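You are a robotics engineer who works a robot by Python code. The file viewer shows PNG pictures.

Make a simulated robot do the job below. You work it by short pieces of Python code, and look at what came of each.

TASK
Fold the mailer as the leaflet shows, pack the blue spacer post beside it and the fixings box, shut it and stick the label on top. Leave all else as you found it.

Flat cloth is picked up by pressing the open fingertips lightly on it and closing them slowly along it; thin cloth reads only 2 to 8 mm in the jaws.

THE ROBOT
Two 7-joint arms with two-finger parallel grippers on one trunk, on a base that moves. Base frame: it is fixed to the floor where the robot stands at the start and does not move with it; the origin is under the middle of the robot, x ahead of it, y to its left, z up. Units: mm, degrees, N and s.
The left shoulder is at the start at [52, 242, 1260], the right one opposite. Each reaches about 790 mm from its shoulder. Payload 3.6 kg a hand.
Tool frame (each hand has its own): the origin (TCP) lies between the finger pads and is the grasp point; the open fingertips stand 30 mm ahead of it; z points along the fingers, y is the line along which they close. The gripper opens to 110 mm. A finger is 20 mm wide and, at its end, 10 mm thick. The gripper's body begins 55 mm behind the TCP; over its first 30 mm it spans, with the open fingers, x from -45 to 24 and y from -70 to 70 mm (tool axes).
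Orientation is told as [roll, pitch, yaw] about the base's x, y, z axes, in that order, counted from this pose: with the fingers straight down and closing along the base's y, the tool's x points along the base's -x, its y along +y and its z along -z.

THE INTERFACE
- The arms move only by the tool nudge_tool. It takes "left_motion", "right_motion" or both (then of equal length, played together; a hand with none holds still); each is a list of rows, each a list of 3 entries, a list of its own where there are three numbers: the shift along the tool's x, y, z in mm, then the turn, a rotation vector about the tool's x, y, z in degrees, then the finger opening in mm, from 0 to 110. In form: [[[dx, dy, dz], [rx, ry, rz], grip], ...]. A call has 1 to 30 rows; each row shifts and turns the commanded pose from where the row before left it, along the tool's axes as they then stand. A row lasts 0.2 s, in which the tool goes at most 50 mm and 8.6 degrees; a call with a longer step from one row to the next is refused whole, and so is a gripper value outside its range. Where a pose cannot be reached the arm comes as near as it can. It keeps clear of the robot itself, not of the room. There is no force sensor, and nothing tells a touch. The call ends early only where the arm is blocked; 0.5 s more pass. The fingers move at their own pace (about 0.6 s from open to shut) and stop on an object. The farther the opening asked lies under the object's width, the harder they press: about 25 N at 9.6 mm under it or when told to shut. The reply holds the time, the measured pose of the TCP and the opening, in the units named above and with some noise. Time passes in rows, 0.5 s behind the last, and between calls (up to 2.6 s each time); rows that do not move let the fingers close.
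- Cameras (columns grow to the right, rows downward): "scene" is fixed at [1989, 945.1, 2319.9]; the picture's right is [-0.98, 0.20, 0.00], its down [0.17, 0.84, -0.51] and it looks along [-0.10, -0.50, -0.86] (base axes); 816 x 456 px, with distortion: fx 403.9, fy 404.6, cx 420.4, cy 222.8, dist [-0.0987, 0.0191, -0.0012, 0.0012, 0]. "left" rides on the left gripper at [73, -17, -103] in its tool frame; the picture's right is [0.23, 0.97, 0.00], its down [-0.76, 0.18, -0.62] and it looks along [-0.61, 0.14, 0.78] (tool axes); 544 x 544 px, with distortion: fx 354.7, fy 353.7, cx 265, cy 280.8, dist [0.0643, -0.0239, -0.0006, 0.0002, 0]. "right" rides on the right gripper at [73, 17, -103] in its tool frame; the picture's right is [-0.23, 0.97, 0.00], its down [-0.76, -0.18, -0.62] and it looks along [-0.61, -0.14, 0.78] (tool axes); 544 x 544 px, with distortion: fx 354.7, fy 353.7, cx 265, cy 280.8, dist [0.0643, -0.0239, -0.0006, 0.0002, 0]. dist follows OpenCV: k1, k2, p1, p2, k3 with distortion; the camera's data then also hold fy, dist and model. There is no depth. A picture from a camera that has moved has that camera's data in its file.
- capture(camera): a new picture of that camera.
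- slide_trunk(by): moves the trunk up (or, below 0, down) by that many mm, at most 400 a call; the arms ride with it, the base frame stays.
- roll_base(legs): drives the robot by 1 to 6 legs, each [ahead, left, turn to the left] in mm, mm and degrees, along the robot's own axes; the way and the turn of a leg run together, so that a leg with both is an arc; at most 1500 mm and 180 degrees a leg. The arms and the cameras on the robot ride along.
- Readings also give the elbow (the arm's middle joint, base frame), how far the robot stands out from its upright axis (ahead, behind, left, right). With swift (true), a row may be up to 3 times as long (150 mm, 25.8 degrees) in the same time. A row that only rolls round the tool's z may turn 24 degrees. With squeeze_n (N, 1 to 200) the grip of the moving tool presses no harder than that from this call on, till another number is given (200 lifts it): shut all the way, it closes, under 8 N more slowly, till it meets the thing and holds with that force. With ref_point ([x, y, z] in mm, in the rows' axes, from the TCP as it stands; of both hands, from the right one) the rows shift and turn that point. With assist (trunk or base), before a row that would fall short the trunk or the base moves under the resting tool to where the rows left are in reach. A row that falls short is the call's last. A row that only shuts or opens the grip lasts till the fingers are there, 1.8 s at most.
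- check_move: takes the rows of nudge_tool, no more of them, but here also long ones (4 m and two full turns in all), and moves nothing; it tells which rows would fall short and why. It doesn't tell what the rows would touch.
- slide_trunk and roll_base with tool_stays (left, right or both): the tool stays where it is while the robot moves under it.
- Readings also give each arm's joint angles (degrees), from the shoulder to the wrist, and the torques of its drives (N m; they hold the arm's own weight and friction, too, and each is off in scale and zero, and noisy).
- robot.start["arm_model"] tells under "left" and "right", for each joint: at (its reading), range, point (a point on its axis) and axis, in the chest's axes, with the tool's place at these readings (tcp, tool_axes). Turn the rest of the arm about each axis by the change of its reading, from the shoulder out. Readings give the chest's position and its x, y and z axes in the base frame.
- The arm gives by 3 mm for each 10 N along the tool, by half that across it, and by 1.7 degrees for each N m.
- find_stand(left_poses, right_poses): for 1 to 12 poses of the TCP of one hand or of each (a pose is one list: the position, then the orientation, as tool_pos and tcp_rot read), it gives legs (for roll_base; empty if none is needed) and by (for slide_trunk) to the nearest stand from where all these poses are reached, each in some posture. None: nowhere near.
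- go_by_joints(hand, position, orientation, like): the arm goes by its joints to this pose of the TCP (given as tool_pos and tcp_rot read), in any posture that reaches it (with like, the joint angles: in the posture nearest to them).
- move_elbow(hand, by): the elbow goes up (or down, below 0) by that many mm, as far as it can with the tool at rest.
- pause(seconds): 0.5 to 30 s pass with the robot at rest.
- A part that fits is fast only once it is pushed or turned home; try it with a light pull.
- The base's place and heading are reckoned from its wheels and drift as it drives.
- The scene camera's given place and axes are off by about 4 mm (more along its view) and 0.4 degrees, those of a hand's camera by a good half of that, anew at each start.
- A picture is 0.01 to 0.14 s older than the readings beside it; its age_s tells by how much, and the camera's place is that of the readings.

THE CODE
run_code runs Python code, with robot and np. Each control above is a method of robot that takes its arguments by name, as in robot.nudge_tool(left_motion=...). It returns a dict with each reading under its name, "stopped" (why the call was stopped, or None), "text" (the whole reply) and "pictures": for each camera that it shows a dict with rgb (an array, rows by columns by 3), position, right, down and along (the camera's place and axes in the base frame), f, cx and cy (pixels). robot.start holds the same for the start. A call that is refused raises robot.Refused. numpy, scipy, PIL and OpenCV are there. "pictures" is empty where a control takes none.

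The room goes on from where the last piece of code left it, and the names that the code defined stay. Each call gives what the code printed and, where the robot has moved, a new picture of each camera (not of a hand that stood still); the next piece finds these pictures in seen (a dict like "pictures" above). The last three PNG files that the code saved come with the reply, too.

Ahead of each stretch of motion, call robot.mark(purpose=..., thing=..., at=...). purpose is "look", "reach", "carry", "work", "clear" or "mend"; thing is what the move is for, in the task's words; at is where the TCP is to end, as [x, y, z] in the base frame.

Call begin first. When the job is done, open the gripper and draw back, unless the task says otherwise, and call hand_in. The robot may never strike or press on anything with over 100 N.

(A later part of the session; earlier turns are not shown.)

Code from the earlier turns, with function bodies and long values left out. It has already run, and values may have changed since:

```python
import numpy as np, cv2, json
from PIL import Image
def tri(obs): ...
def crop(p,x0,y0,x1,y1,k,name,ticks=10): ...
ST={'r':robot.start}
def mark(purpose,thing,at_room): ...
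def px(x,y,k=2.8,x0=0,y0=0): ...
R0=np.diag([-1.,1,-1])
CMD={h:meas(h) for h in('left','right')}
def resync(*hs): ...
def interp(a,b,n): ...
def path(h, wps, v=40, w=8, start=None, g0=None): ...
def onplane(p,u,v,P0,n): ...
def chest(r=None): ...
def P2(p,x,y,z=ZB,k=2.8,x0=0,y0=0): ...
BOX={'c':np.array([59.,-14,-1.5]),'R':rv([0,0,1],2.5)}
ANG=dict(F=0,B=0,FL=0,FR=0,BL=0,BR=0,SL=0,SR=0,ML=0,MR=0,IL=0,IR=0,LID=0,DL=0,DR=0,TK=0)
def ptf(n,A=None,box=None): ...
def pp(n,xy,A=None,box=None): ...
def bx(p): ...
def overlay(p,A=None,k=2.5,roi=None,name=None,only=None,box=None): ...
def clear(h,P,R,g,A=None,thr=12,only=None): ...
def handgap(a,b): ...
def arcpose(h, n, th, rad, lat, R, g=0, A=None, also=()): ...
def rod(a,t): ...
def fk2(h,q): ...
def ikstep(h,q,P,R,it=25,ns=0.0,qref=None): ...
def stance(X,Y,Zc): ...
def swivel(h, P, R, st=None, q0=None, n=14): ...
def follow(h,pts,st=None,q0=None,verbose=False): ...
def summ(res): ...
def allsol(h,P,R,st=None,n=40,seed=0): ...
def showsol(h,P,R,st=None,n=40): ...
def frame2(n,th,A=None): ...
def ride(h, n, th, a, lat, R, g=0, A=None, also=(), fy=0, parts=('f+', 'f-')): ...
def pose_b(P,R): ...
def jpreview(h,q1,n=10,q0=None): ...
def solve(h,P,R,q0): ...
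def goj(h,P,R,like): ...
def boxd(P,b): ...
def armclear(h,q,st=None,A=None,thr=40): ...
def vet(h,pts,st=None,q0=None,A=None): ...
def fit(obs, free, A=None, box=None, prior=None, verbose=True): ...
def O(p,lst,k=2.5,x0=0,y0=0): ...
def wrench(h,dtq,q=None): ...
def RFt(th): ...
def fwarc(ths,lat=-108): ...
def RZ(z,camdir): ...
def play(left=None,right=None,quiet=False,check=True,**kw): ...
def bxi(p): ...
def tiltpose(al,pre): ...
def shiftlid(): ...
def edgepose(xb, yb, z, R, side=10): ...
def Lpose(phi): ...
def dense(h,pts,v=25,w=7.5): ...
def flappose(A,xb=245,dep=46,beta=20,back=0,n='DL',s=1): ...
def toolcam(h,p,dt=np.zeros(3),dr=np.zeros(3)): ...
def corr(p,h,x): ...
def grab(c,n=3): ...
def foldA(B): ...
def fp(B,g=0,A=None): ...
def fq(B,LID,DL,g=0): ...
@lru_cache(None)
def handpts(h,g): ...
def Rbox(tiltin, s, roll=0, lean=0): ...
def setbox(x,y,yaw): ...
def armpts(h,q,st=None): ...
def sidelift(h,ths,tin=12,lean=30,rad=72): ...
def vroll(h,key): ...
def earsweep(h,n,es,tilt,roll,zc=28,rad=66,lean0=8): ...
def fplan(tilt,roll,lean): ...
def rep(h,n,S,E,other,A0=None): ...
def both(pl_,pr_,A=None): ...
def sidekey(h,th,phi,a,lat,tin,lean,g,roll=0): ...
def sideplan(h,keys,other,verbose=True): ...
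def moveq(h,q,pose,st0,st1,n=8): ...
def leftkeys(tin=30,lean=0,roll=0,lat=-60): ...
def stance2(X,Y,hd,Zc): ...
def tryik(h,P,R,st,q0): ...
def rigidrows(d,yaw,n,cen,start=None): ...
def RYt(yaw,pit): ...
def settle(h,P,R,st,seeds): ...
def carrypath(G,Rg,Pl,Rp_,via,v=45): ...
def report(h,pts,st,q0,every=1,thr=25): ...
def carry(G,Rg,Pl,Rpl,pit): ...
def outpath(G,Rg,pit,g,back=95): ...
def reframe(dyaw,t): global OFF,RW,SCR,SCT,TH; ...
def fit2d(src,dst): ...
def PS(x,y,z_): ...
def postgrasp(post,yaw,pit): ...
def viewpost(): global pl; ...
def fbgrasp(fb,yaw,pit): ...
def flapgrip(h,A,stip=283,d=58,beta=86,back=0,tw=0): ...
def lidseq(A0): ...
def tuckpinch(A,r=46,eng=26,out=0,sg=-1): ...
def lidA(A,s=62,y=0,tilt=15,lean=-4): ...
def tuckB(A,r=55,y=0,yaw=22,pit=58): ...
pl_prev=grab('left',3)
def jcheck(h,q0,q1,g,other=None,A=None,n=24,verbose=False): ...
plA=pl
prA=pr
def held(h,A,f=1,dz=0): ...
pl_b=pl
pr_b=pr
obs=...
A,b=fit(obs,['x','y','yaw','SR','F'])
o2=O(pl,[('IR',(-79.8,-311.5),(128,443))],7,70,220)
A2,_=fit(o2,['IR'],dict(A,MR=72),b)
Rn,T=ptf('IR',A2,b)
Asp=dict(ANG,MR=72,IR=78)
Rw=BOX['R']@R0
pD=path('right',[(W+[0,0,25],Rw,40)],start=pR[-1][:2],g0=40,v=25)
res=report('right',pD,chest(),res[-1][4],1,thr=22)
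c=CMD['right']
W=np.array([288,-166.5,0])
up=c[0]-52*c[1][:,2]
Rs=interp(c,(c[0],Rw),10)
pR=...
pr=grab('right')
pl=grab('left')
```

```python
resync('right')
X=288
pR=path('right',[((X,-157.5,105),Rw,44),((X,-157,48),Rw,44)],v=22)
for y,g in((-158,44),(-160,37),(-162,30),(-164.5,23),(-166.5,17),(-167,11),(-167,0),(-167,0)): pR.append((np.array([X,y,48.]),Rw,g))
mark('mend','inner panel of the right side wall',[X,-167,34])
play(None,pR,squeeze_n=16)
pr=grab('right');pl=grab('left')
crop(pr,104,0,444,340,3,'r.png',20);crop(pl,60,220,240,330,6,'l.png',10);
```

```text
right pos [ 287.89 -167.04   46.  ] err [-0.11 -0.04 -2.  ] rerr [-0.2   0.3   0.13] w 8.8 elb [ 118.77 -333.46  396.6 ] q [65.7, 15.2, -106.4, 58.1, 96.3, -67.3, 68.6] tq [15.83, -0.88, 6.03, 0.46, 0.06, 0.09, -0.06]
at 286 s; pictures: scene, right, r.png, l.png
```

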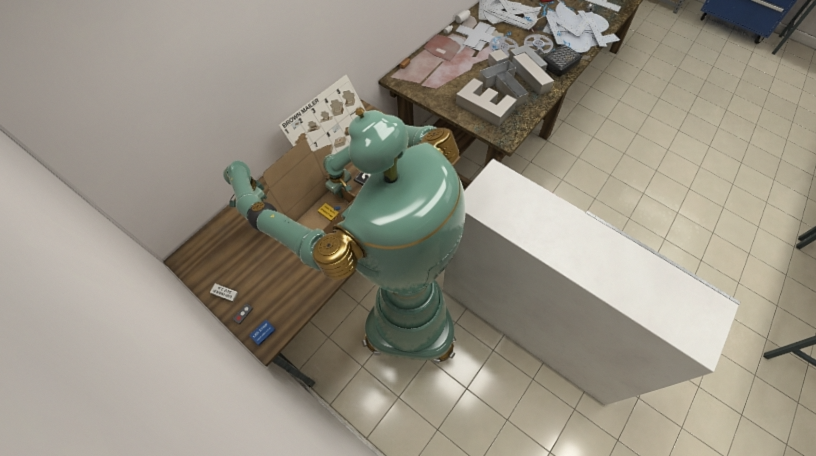

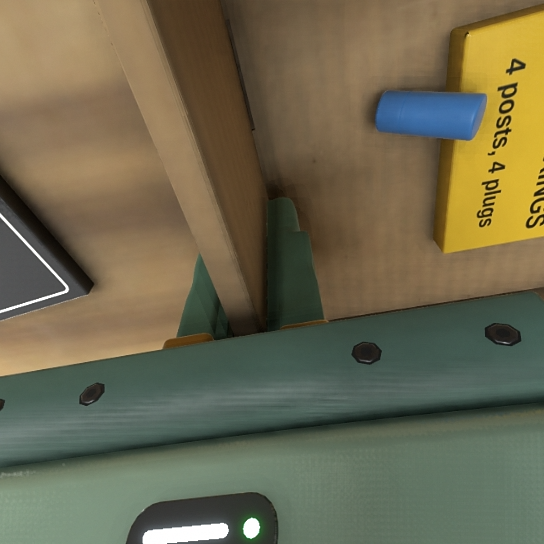

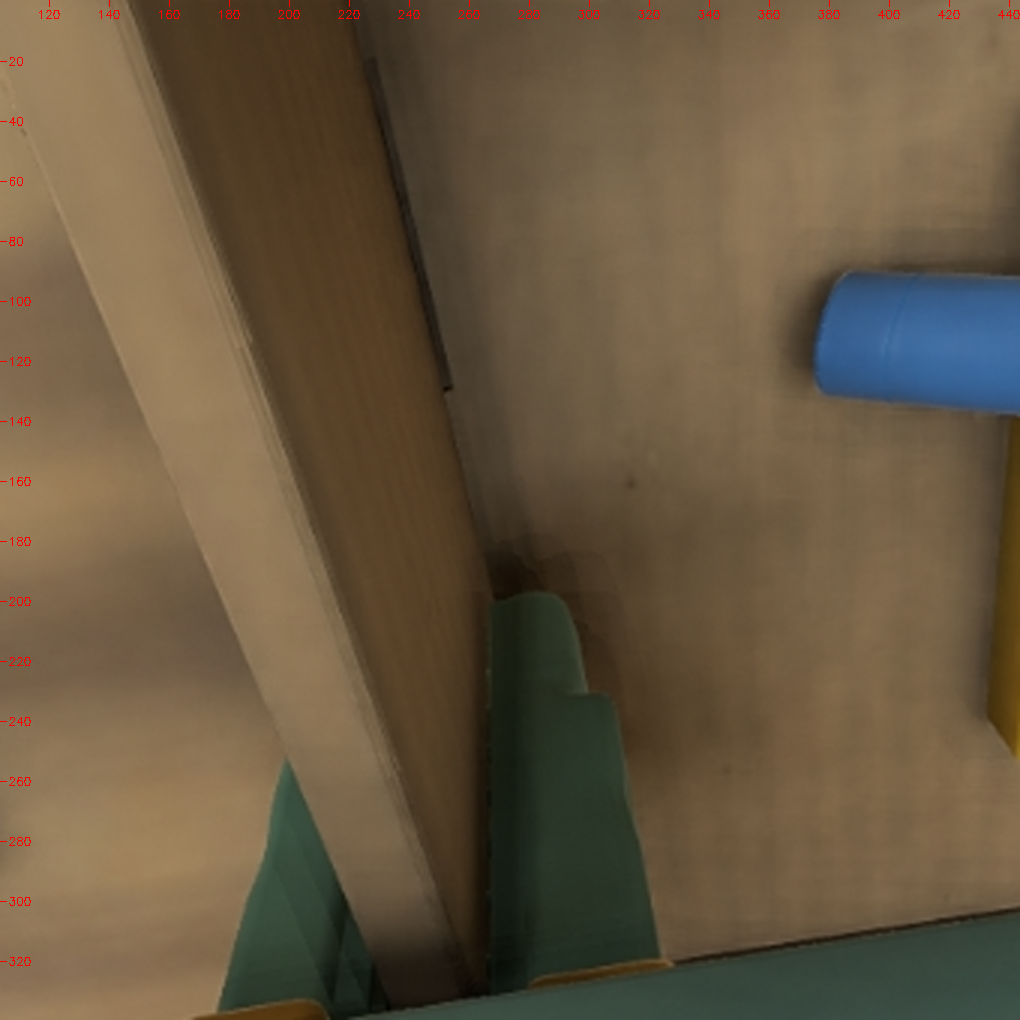

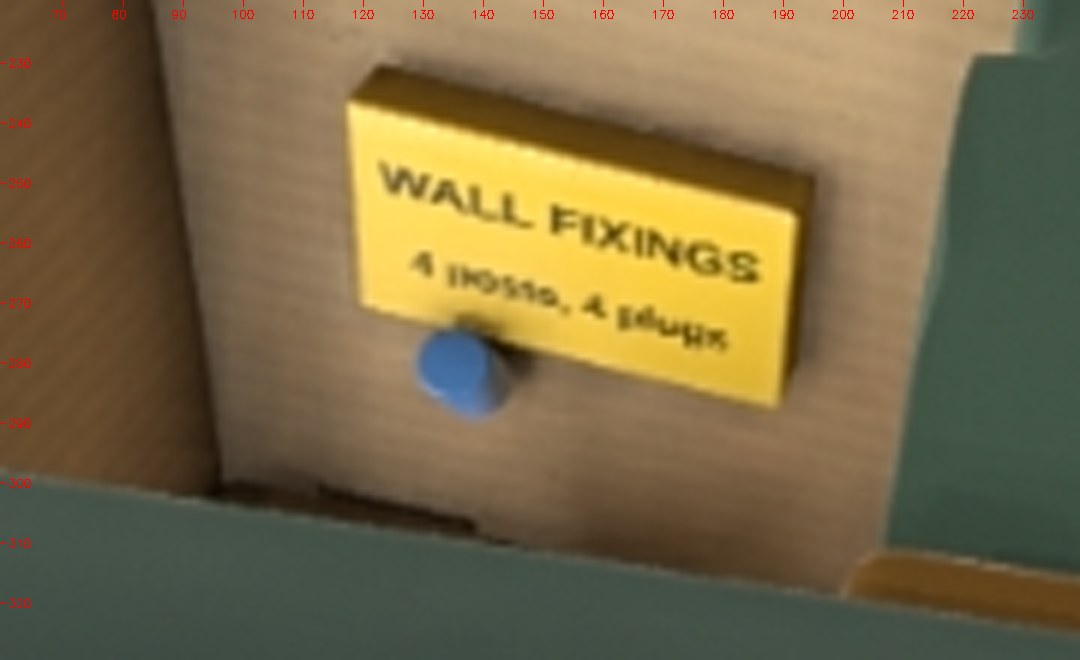

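```python
resync('right');c=CMD['right'];tq0=np.array(ST['r']['right_joint torques']) if 'right_joint torques' in ST['r'] else None
print([k for k in ST['r'] if k.startswith('right')])
i0=crop(pr,200,0,300,210,5,None,10)
pR=[(np.array([c[0][0],c[0][1],z]),c[1],0) for z in(42,38,35,32,29,27,27)]
play(None,pR)
pr=grab('right',4);i1=crop(pr,200,0,300,210,5,None,10)
Image.fromarray(np.hstack([i0,i1])).save('r.png')
```

```text
['right_tool_pos', 'right_tcp_rot', 'right_width', 'right_joint angles', 'right_joint torques', 'right_elbow', "right joints allow a turn about the tool's z of"]
right pos [ 289.98 -167.32   36.  ] err [ 2.09 -0.28  9.  ] rerr [-0.09 -0.7   0.1 ] w 9.4 elb [ 113.59 -329.52  391.1 ] q [64.2, 13.9, -106.0, 55.0, 95.2, -65.9, 67.0] tq [8.43, -1.38, 1.84, -0.31, 0.02, 0.24, 0.05]
at 288 s; pictures: scene, right, r.png
```

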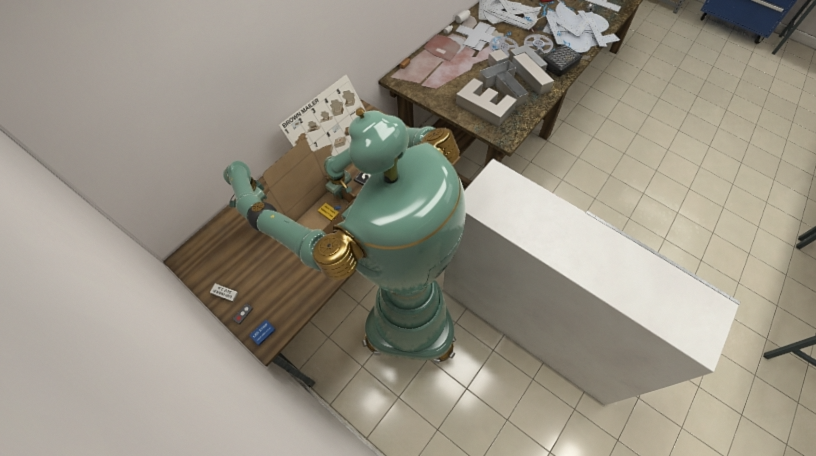

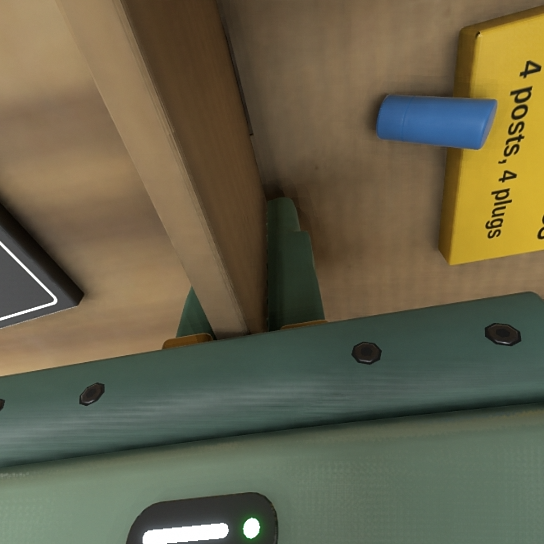

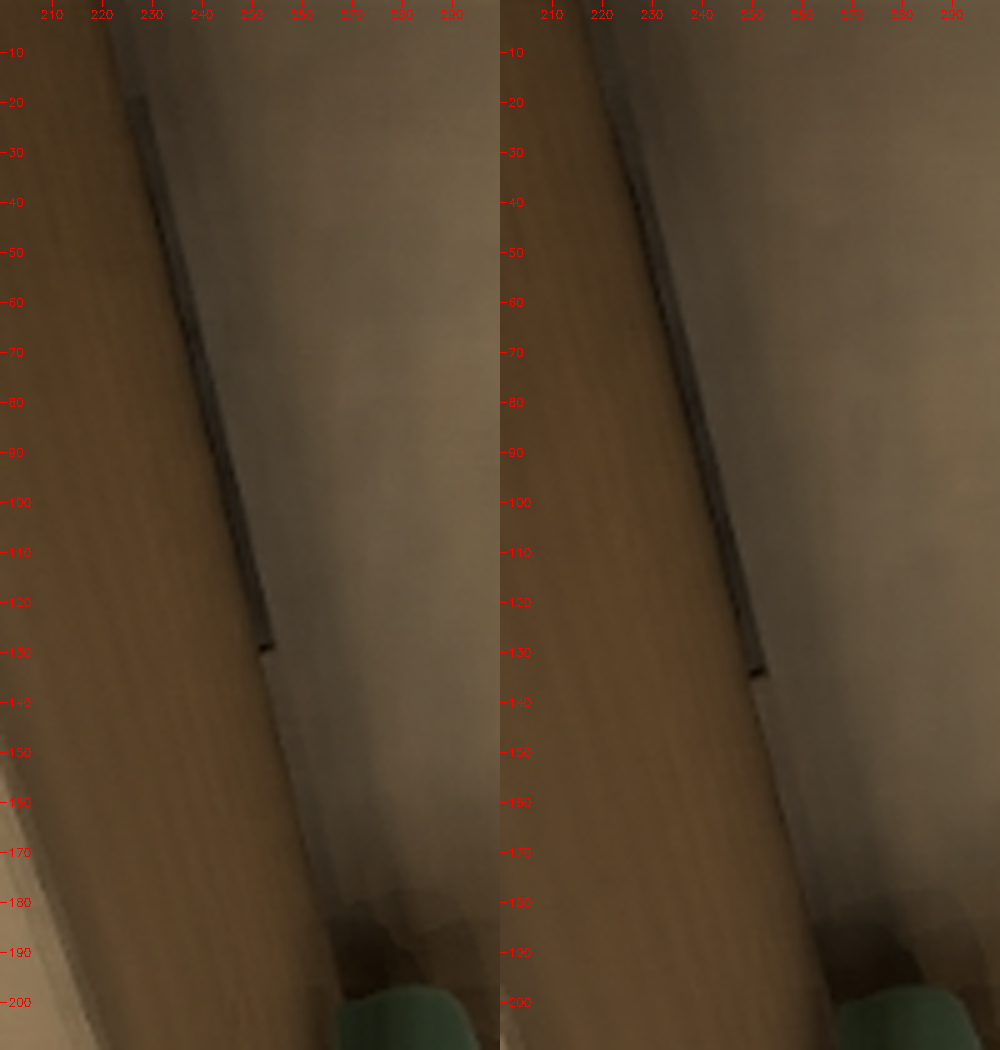

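```python
tq1=np.array(ST['r']['right_joint torques']);print(tq0,tq1,wrench('right',tq0-tq1))
crop(pr,40,0,340,340,3,'r.png',20);
```

```text
[15.83 -0.88  6.03  0.46  0.06  0.09 -0.06] [ 8.43 -1.38  1.84 -0.31  0.02  0.24  0.05] [-0.84 -0.56 18.67]
at 288 s; pictures: r.png
```

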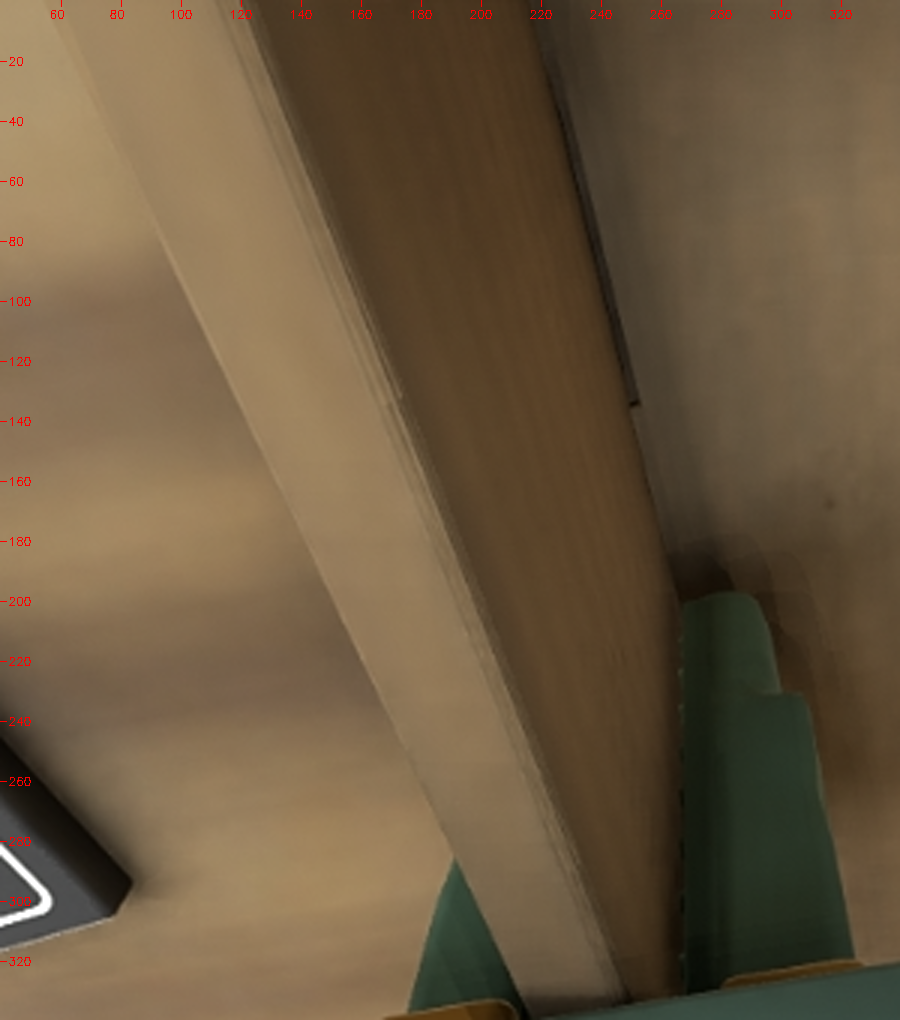

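```python
c=CMD['right']
pR=[(np.array([c[0][0],c[0][1],z]),c[1],0) for z in(25,23,21,19.5,19.5,19.5,19.5)]
play(None,pR)
tq2=np.array(ST['r']['right_joint torques']);print(wrench('right',tq0-tq2))
pr=grab('right',4);i2=crop(pr,200,0,300,210,5,None,10)
Image.fromarray(np.hstack([i1,i2])).save('r.png');crop(pr,40,0,340,340,3,'r2.png',20);
```

```text
right pos [ 289.63 -166.65   32.7 ] err [ 1.74  0.39 13.2 ] rerr [-0.09 -0.6   0.1 ] w 9.4 elb [ 109.22 -321.58  387.  ] q [63.5, 13.1, -105.6, 53.0, 95.4, -65.6, 65.6] tq [4.78, -1.55, 0.75, -0.91, -0.15, 0.71, 0.09]
[-3.54 -2.07 29.82]
at 289 s; pictures: scene, right, r.png, r2.png
```

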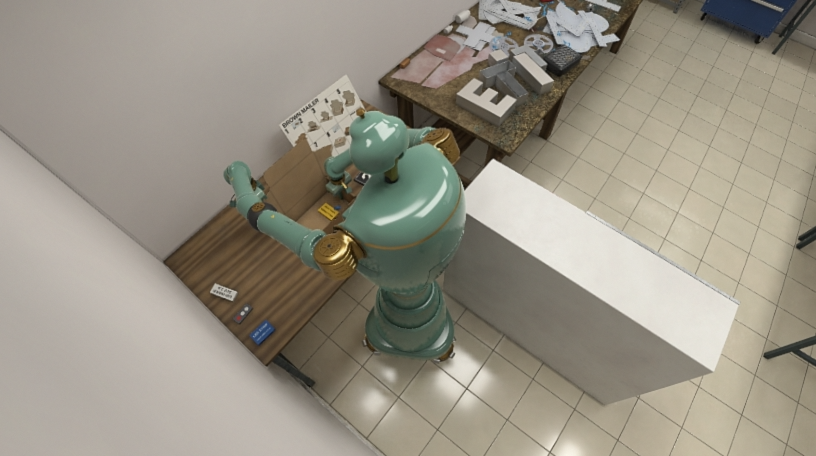

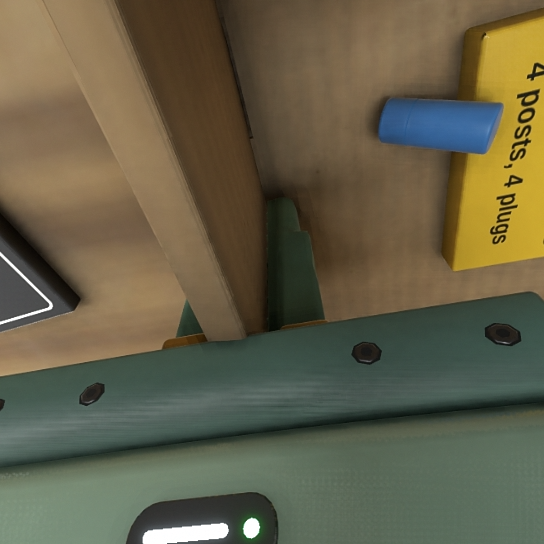

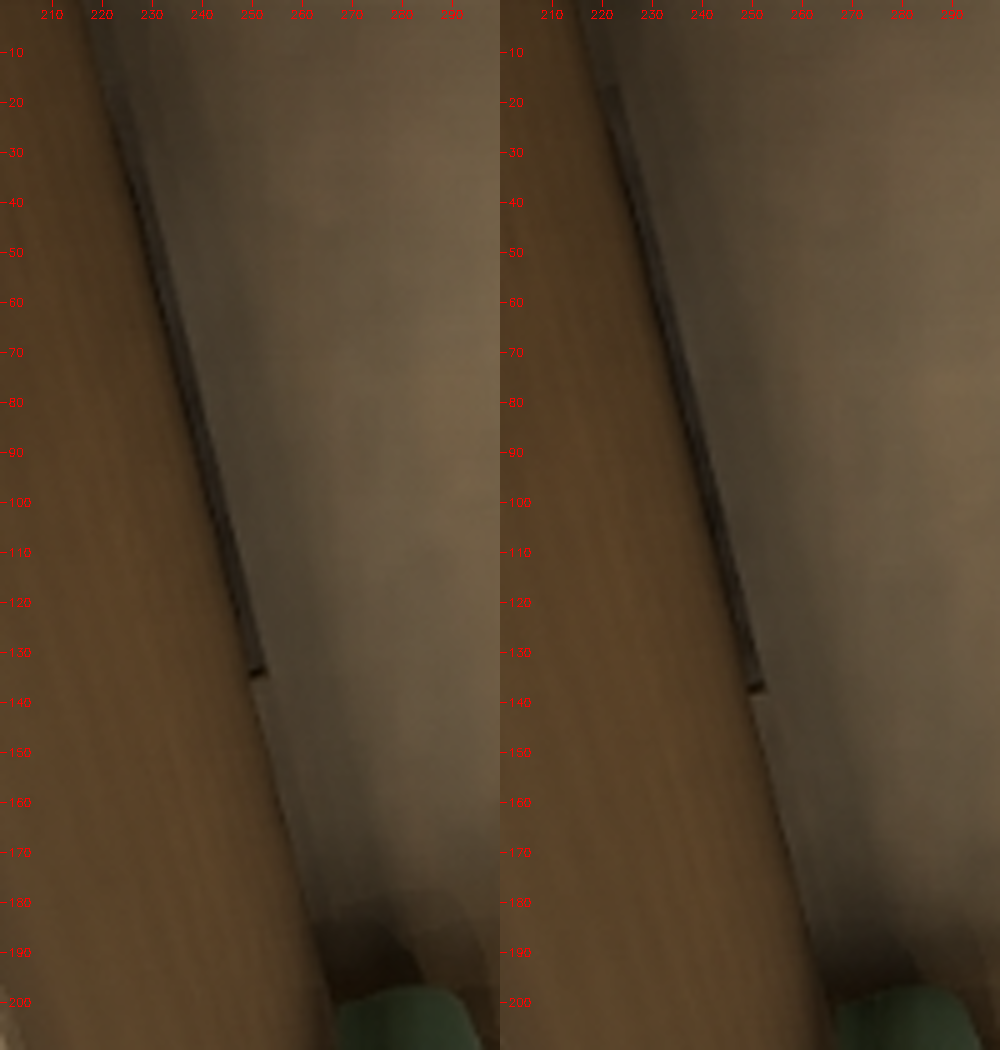

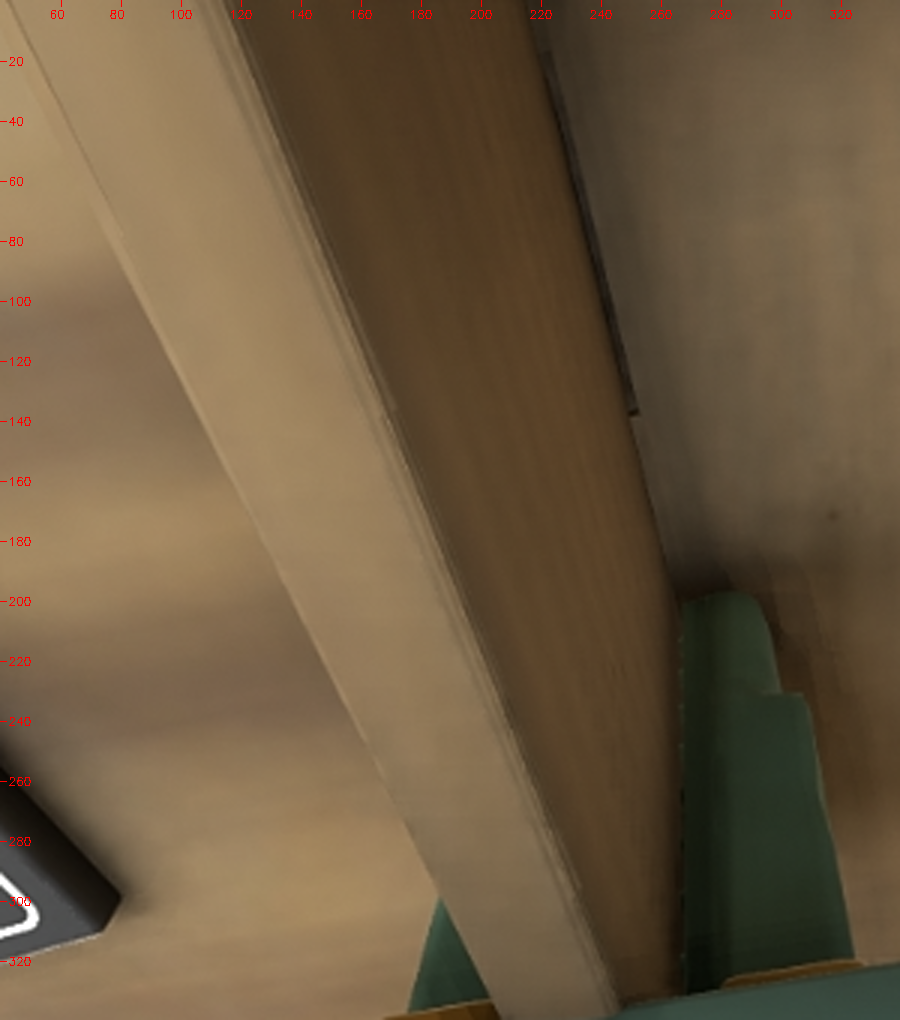

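```python
c=CMD['right']
play(None,[(c[0]-[0,0,d],c[1],g) for d,g in((0,8),(0,8),(0.5,11.5),(1,11.5),(1.5,15),(2,15),(2,19),(2,19))])
tq3=np.array(ST['r']['right_joint torques']);print(wrench('right',tq0-tq3))
pr=grab('right',4);i3=crop(pr,200,0,300,210,5,None,10)
Image.fromarray(np.hstack([i2,i3])).save('r.png');crop(pr,40,0,340,340,3,'r2.png',20);
```

```text
right pos [ 290.07 -166.11   31.  ] err [ 2.18  0.94 13.5 ] rerr [ 0.61 -0.59 -0.1 ] w 18.7 elb [ 112.43 -322.39  390.5 ] q [63.3, 13.2, -105.3, 53.0, 95.3, -65.1, 65.1] tq [3.24, -0.97, -0.42, 0.78, 0.05, 0.82, 0.08]
[-2.71 -3.29 33.09]
at 292 s; pictures: scene, right, r.png, r2.png
```

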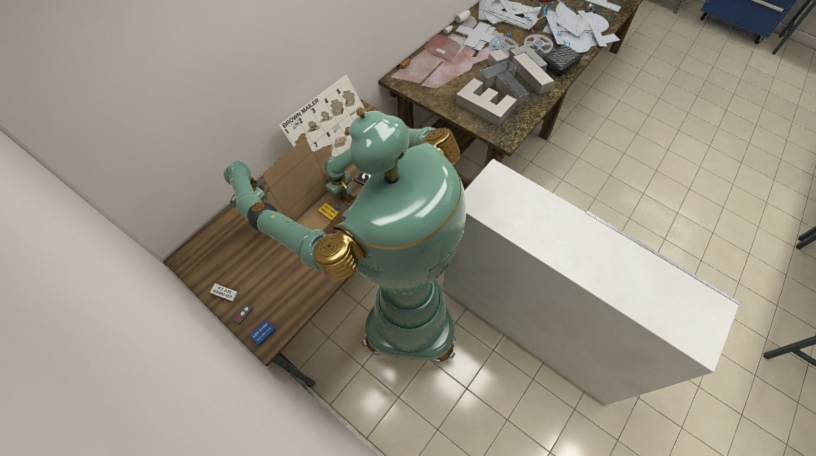

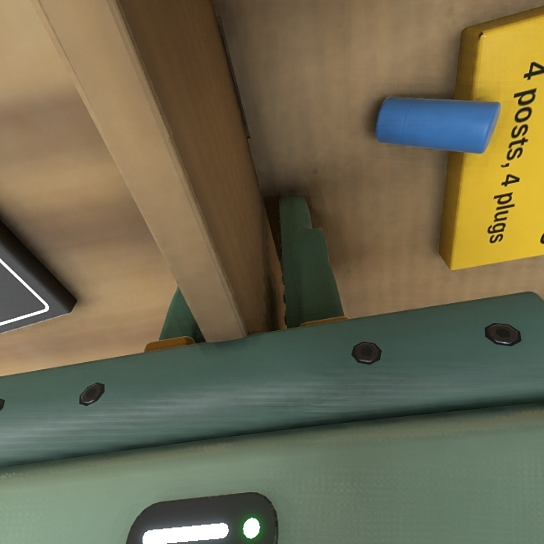

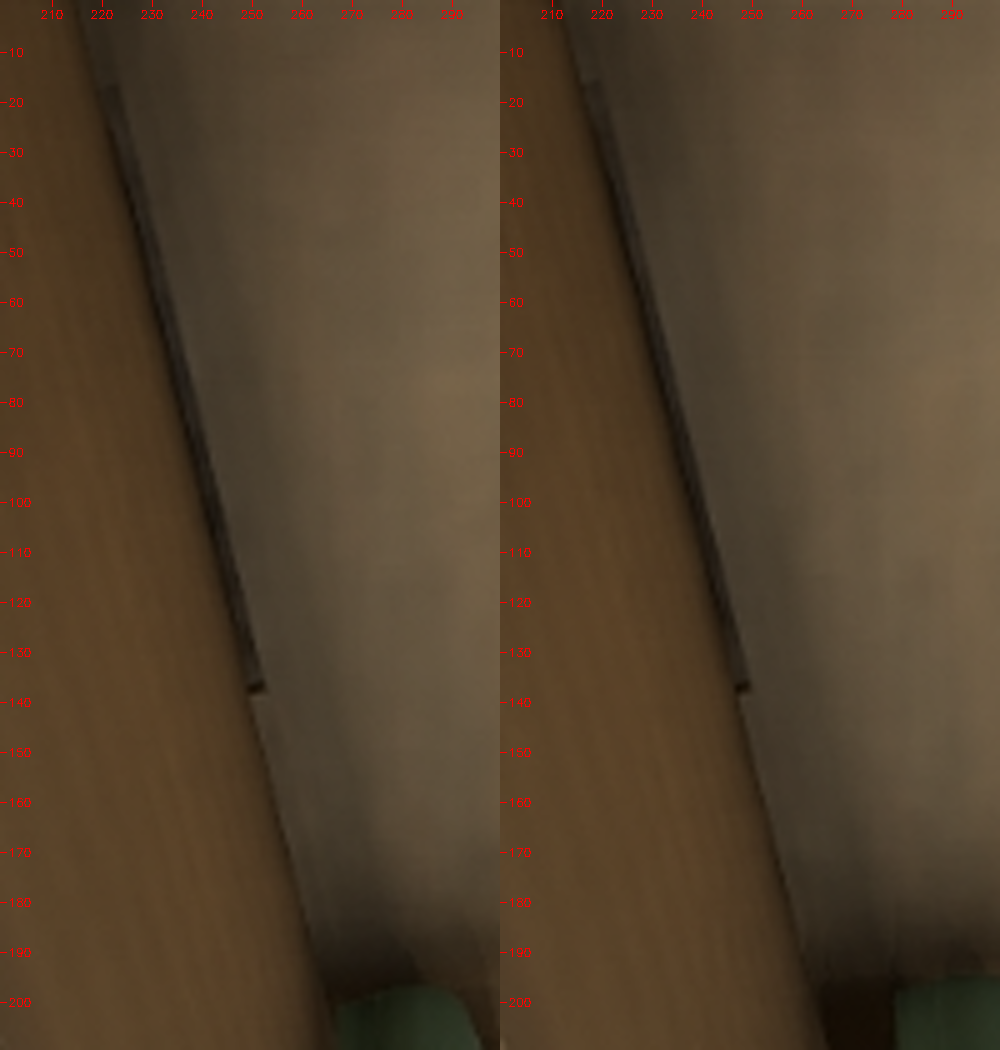

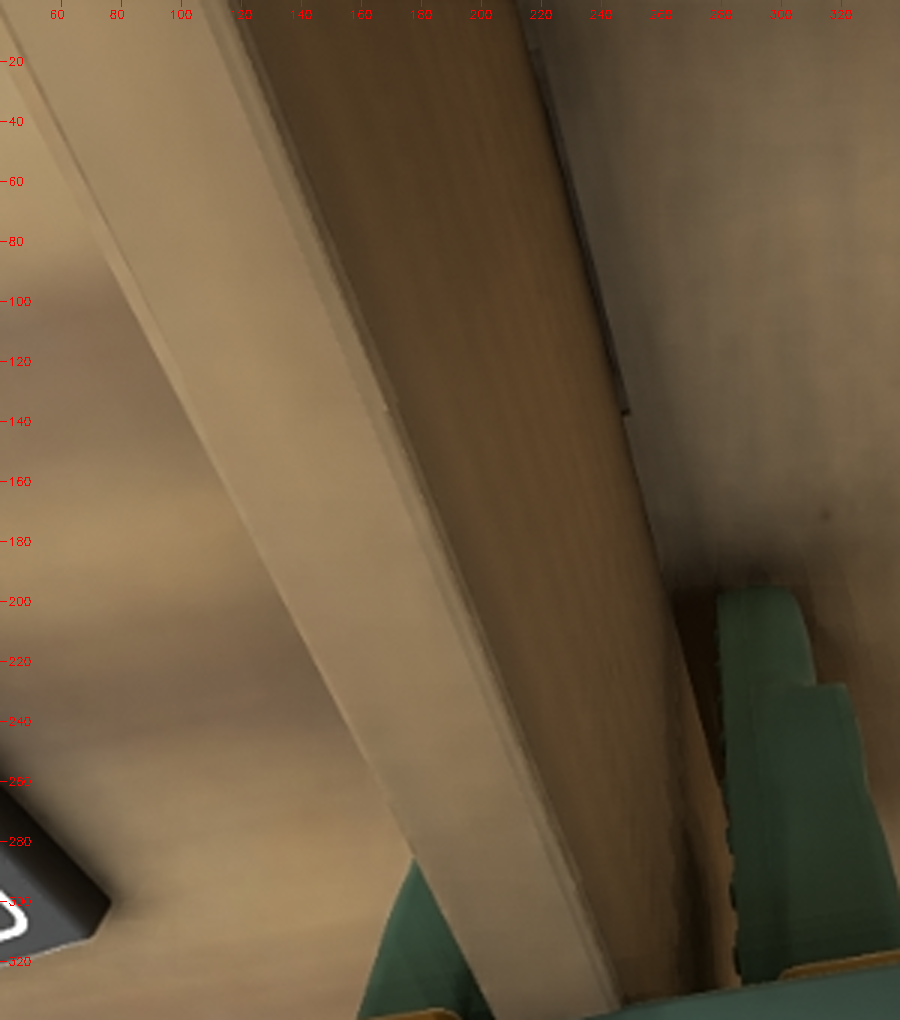

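```python
c=CMD['right']
mark('clear','right side wall of the mailer',c[0]+[0,0,26])
play(None,[(c[0]+[0,0,d],c[1],g) for d,g in((2,23),(5,27),(8,27),(11,27),(13.5,27),(16,27),(20,27),(26,27))])
pr=grab('right',4);i4=crop(pr,200,0,300,210,5,None,10);pl=grab('left',6)
Image.fromarray(np.hstack([i3,i4])).save('r.png');crop(pr,40,0,340,340,3,'r2.png',20);
```

```text
right pos [ 286.47 -165.63   44.8 ] err [-1.43  1.42  1.3 ] rerr [ 0.  -0.3 -0.1] w 26.5 elb [ 112.75 -334.37  397.7 ] q [65.2, 15.4, -105.7, 58.6, 95.0, -67.5, 69.4] tq [15.74, -1.34, 5.11, 0.27, -0.04, -0.02, 0.05]
at 294 s; pictures: scene, right, r.png, r2.png
```

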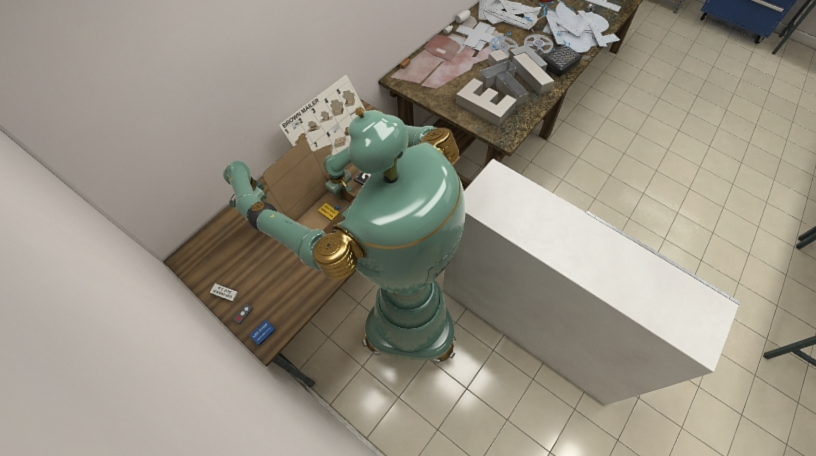

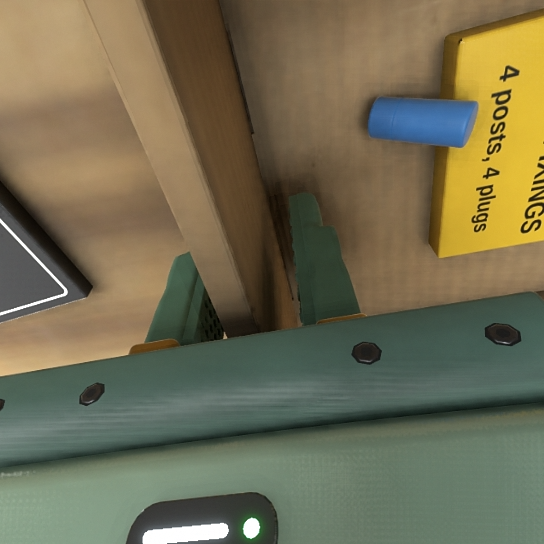

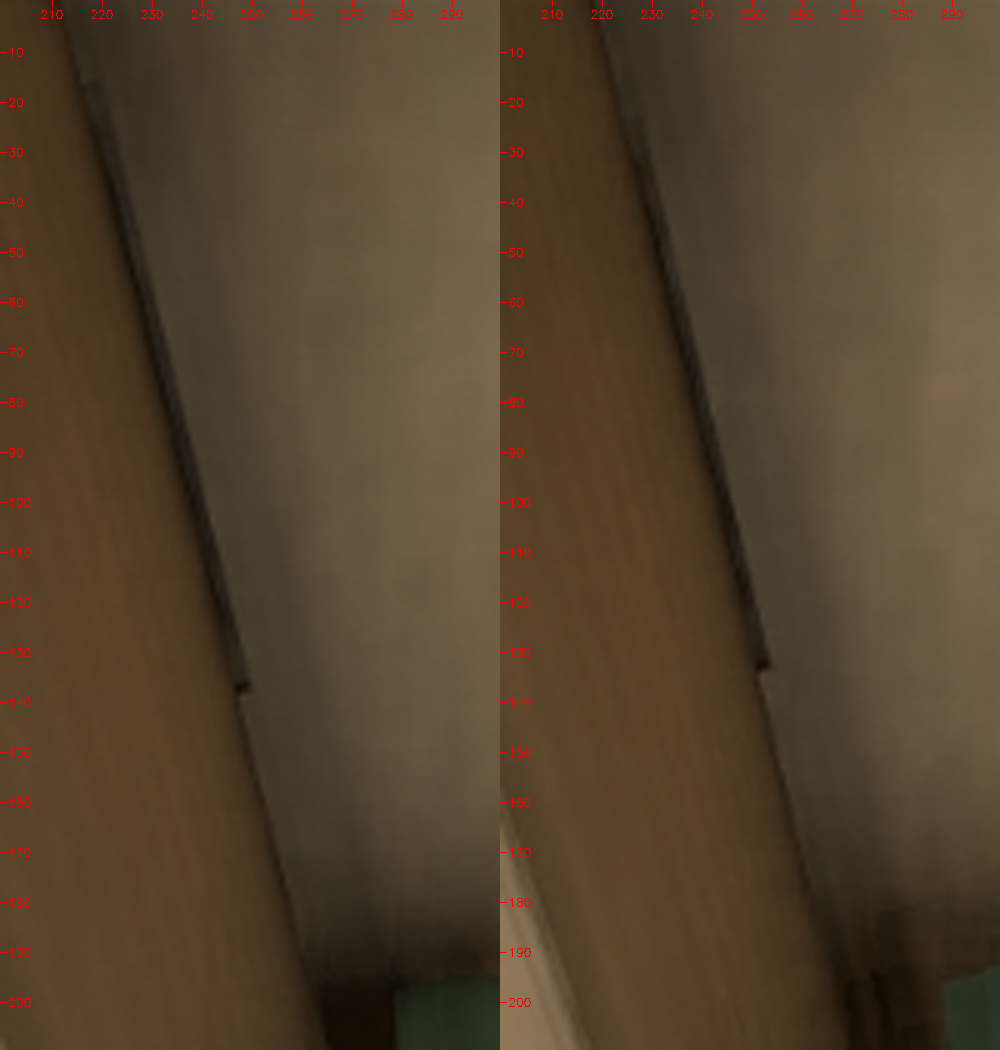

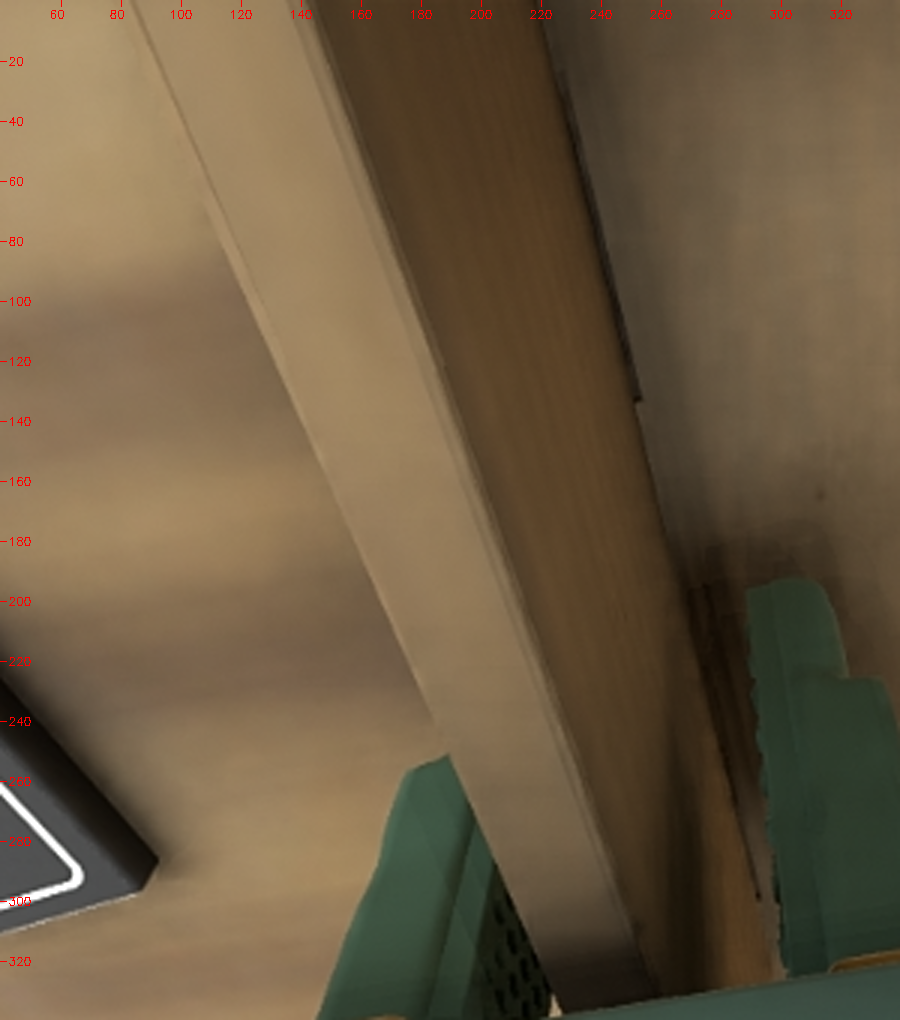

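```python
resync('right');c=CMD['right']
Gr=flapgrip('right',ANG);Gr=(np.array([395.6,-221.0,221.5]),Gr[1])
up=Gr[0]-52*Gr[1][:,2]
Rs=interp((Gr[0],Gr[1]),(Gr[0],Rw),10)
pR=path('right',[(c[0]+[0,-1,84],Rw,34),(up+[-50,14,0],Rs[3][1],34),(up,Gr[1],32),(Gr[0],Gr[1],28)],v=28,w=8.4)
print(len(pR),[min(clear('right',*x,thr=30).values(),default=99) for x in pR],vet('right',pR))
mark('reach','right dust flap of the mailer lid',Gr[0])
play(None,pR)
pr=grab('right',4);pl=grab('left',4)
overlay(pr,k=2.5,roi=(104,0,544,350),name='r.png');crop(pl,60,220,240,330,6,'l.png',10);
```

```text
18 [11.6, 11.9, 12.2, 16.8, 99, 99, 28.0, 29.4, 99, 23.2, 19.2, 11.9, 9.2, 9.4, 13.8, 19.1, 11.9, 11.9] maxerr 0.0 margin 28 (j4) elbY -395..-306 elbZ 409..507 qend [  78.   10.  -86.   30.  120. -102.  -41.] {'LID': 56, 'DR': 56, 'TK': 35, 'hand:leaf': 2, 'leaf': 47}
right pos [ 395.37 -221.08  218.9 ] err [-0.23 -0.08 -2.6 ] rerr [0.05 0.17 0.05] w 28.1 elb [ 147.51 -304.88  469.2 ] q [77.8, 10.0, -84.7, 29.6, 118.5, -102.0, -41.4] tq [19.32, 0.34, 3.45, 1.24, -0.09, 0.06, 0.1]
at 298 s; pictures: scene, right, r.png, l.png
```

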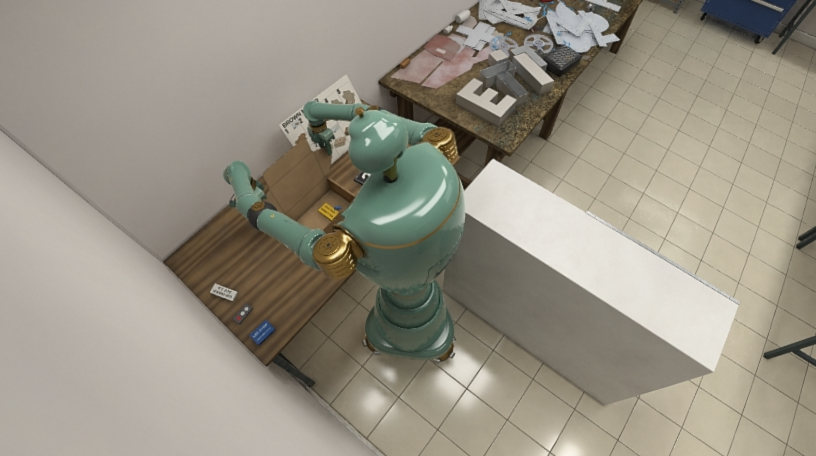

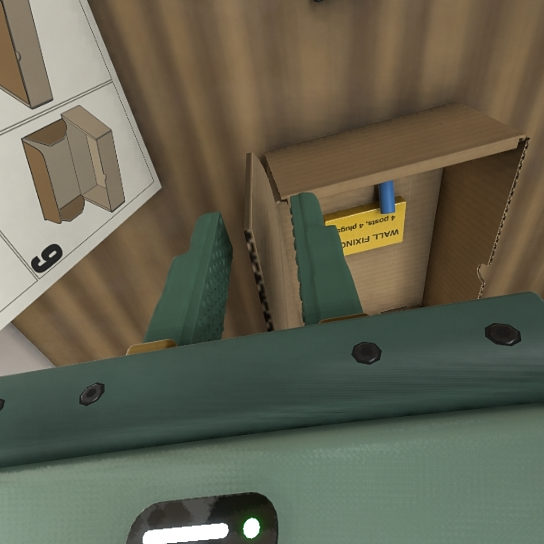

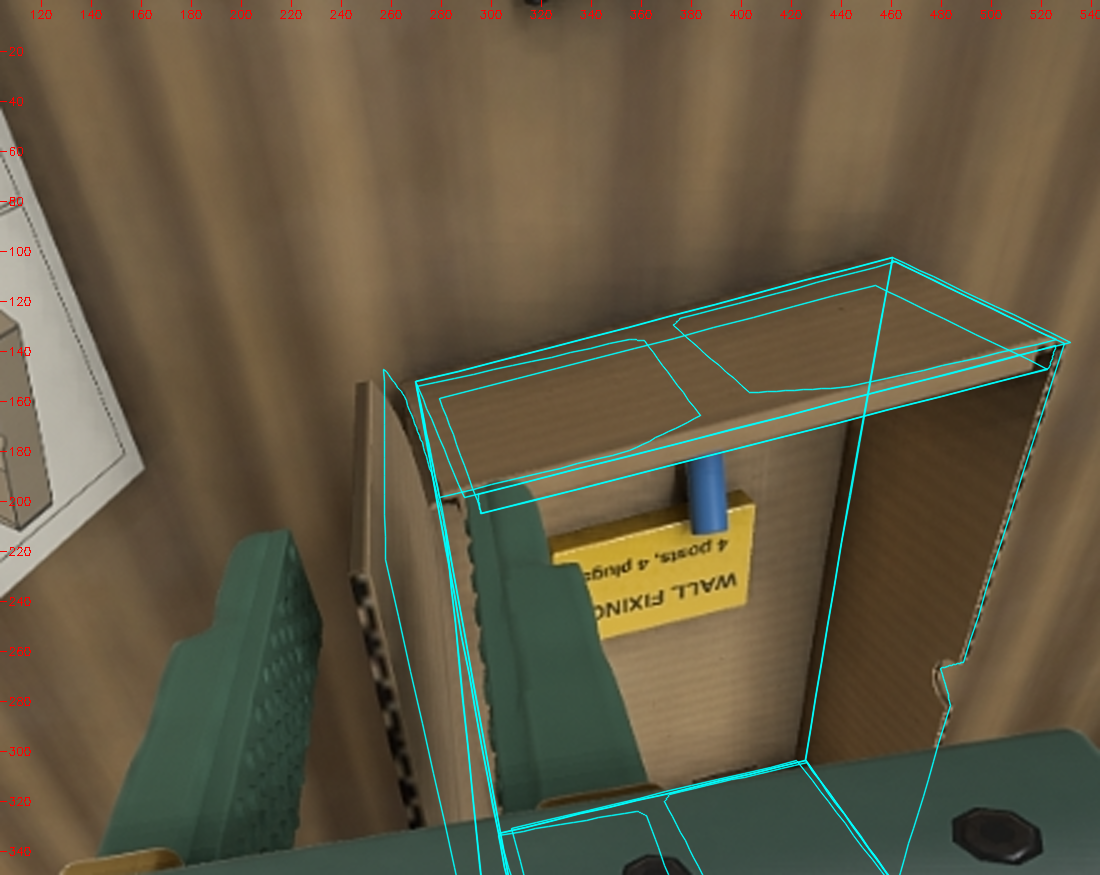

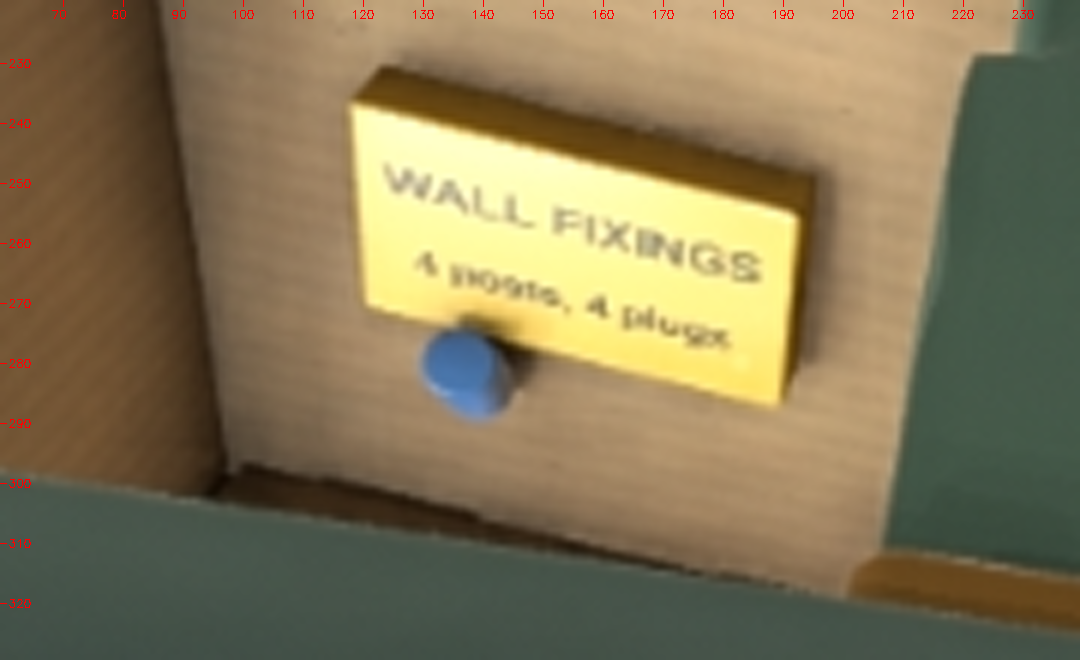

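```python
pl=grab('left',12);pr=grab('right',12)
def enh(im,g=0.6): 
    x=im.astype(float)/255;x=(x-x.min())/(x.max()-x.min());return (255*x**g).astype(np.uint8)
a=crop(pl_b,88,285,188,320,11,None,10);b=crop(pl,88,285,188,320,11,None,10);c_=crop(pr,350,292,450,322,11,None,10)
Image.fromarray(np.vstack([enh(a),enh(b),enh(c_)])).save('l.png')
```

```text
at 298 s; pictures: l.png
```

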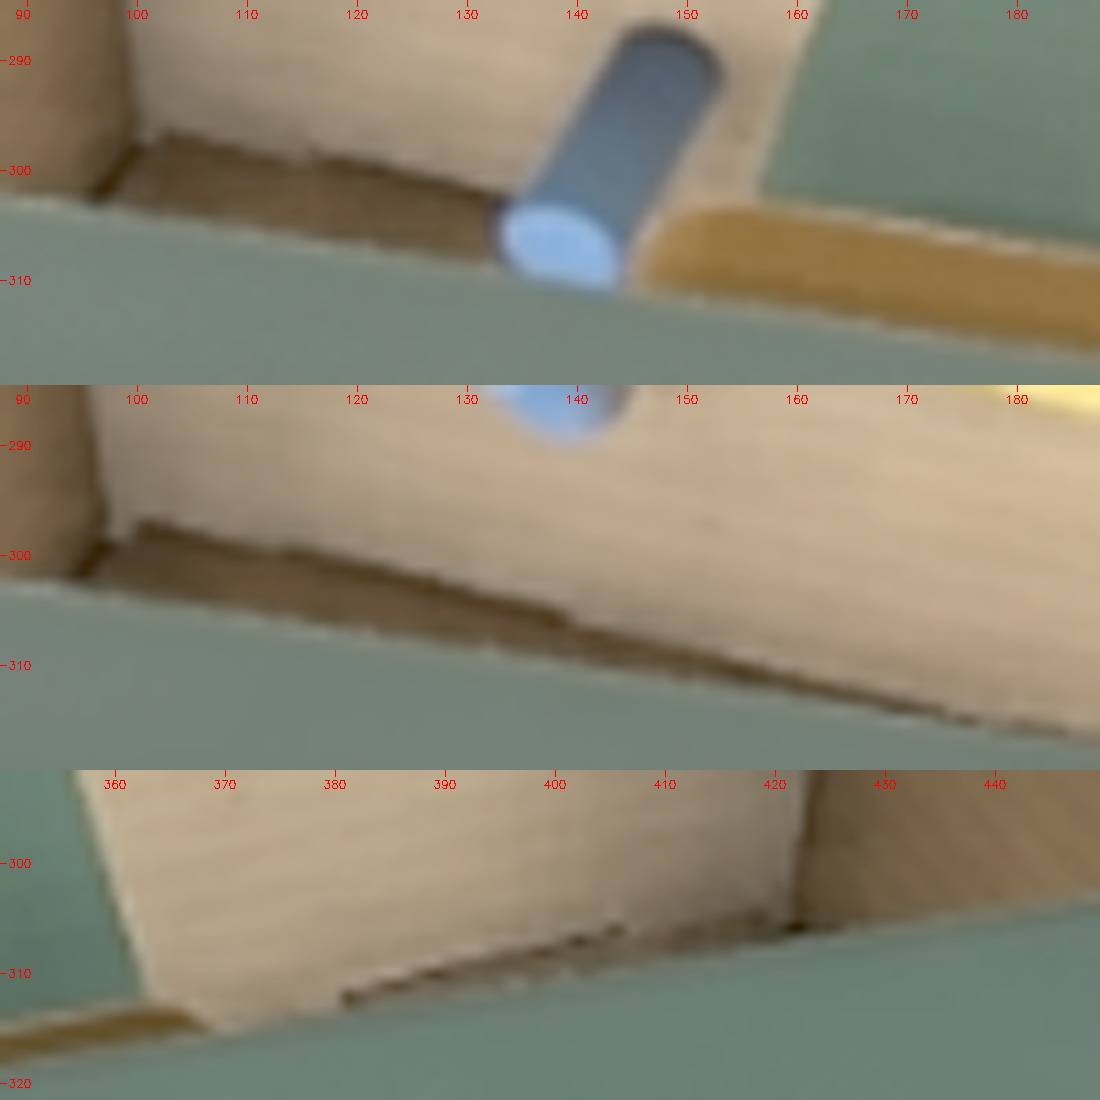

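```python
resync('right');c=CMD['right']
mark('work','dust flaps of the mailer lid',flapgrip('right',dict(ANG,DR=96))[0])
play(None,[(c[0],c[1],g) for g in(10,5,0)],squeeze_n=6)
pl=grab('left',4);pr=grab('right',4)
overlay(pl,k=3.5,roi=(0,70,300,340),name='l.png',only=['floor','F','SL','SR','DL']);overlay(pr,k=3.5,roi=(240,80,544,340),name='r.png',only=['floor','F','SL','SR','DR'])
```

```text
right pos [ 395.3  -221.01  219.1 ] err [-0.08  0.06  0.2 ] rerr [ 0.01 -0.2  -0.11] w 2.8 elb [ 147.51 -304.88  469.2 ] q [77.8, 10.2, -84.7, 30.1, 118.3, -101.8, -40.9] tq [17.28, -0.8, 3.22, 1.14, 0.39, -0.12, -0.02]
at 300 s; pictures: scene, right, l.png, r.png
```

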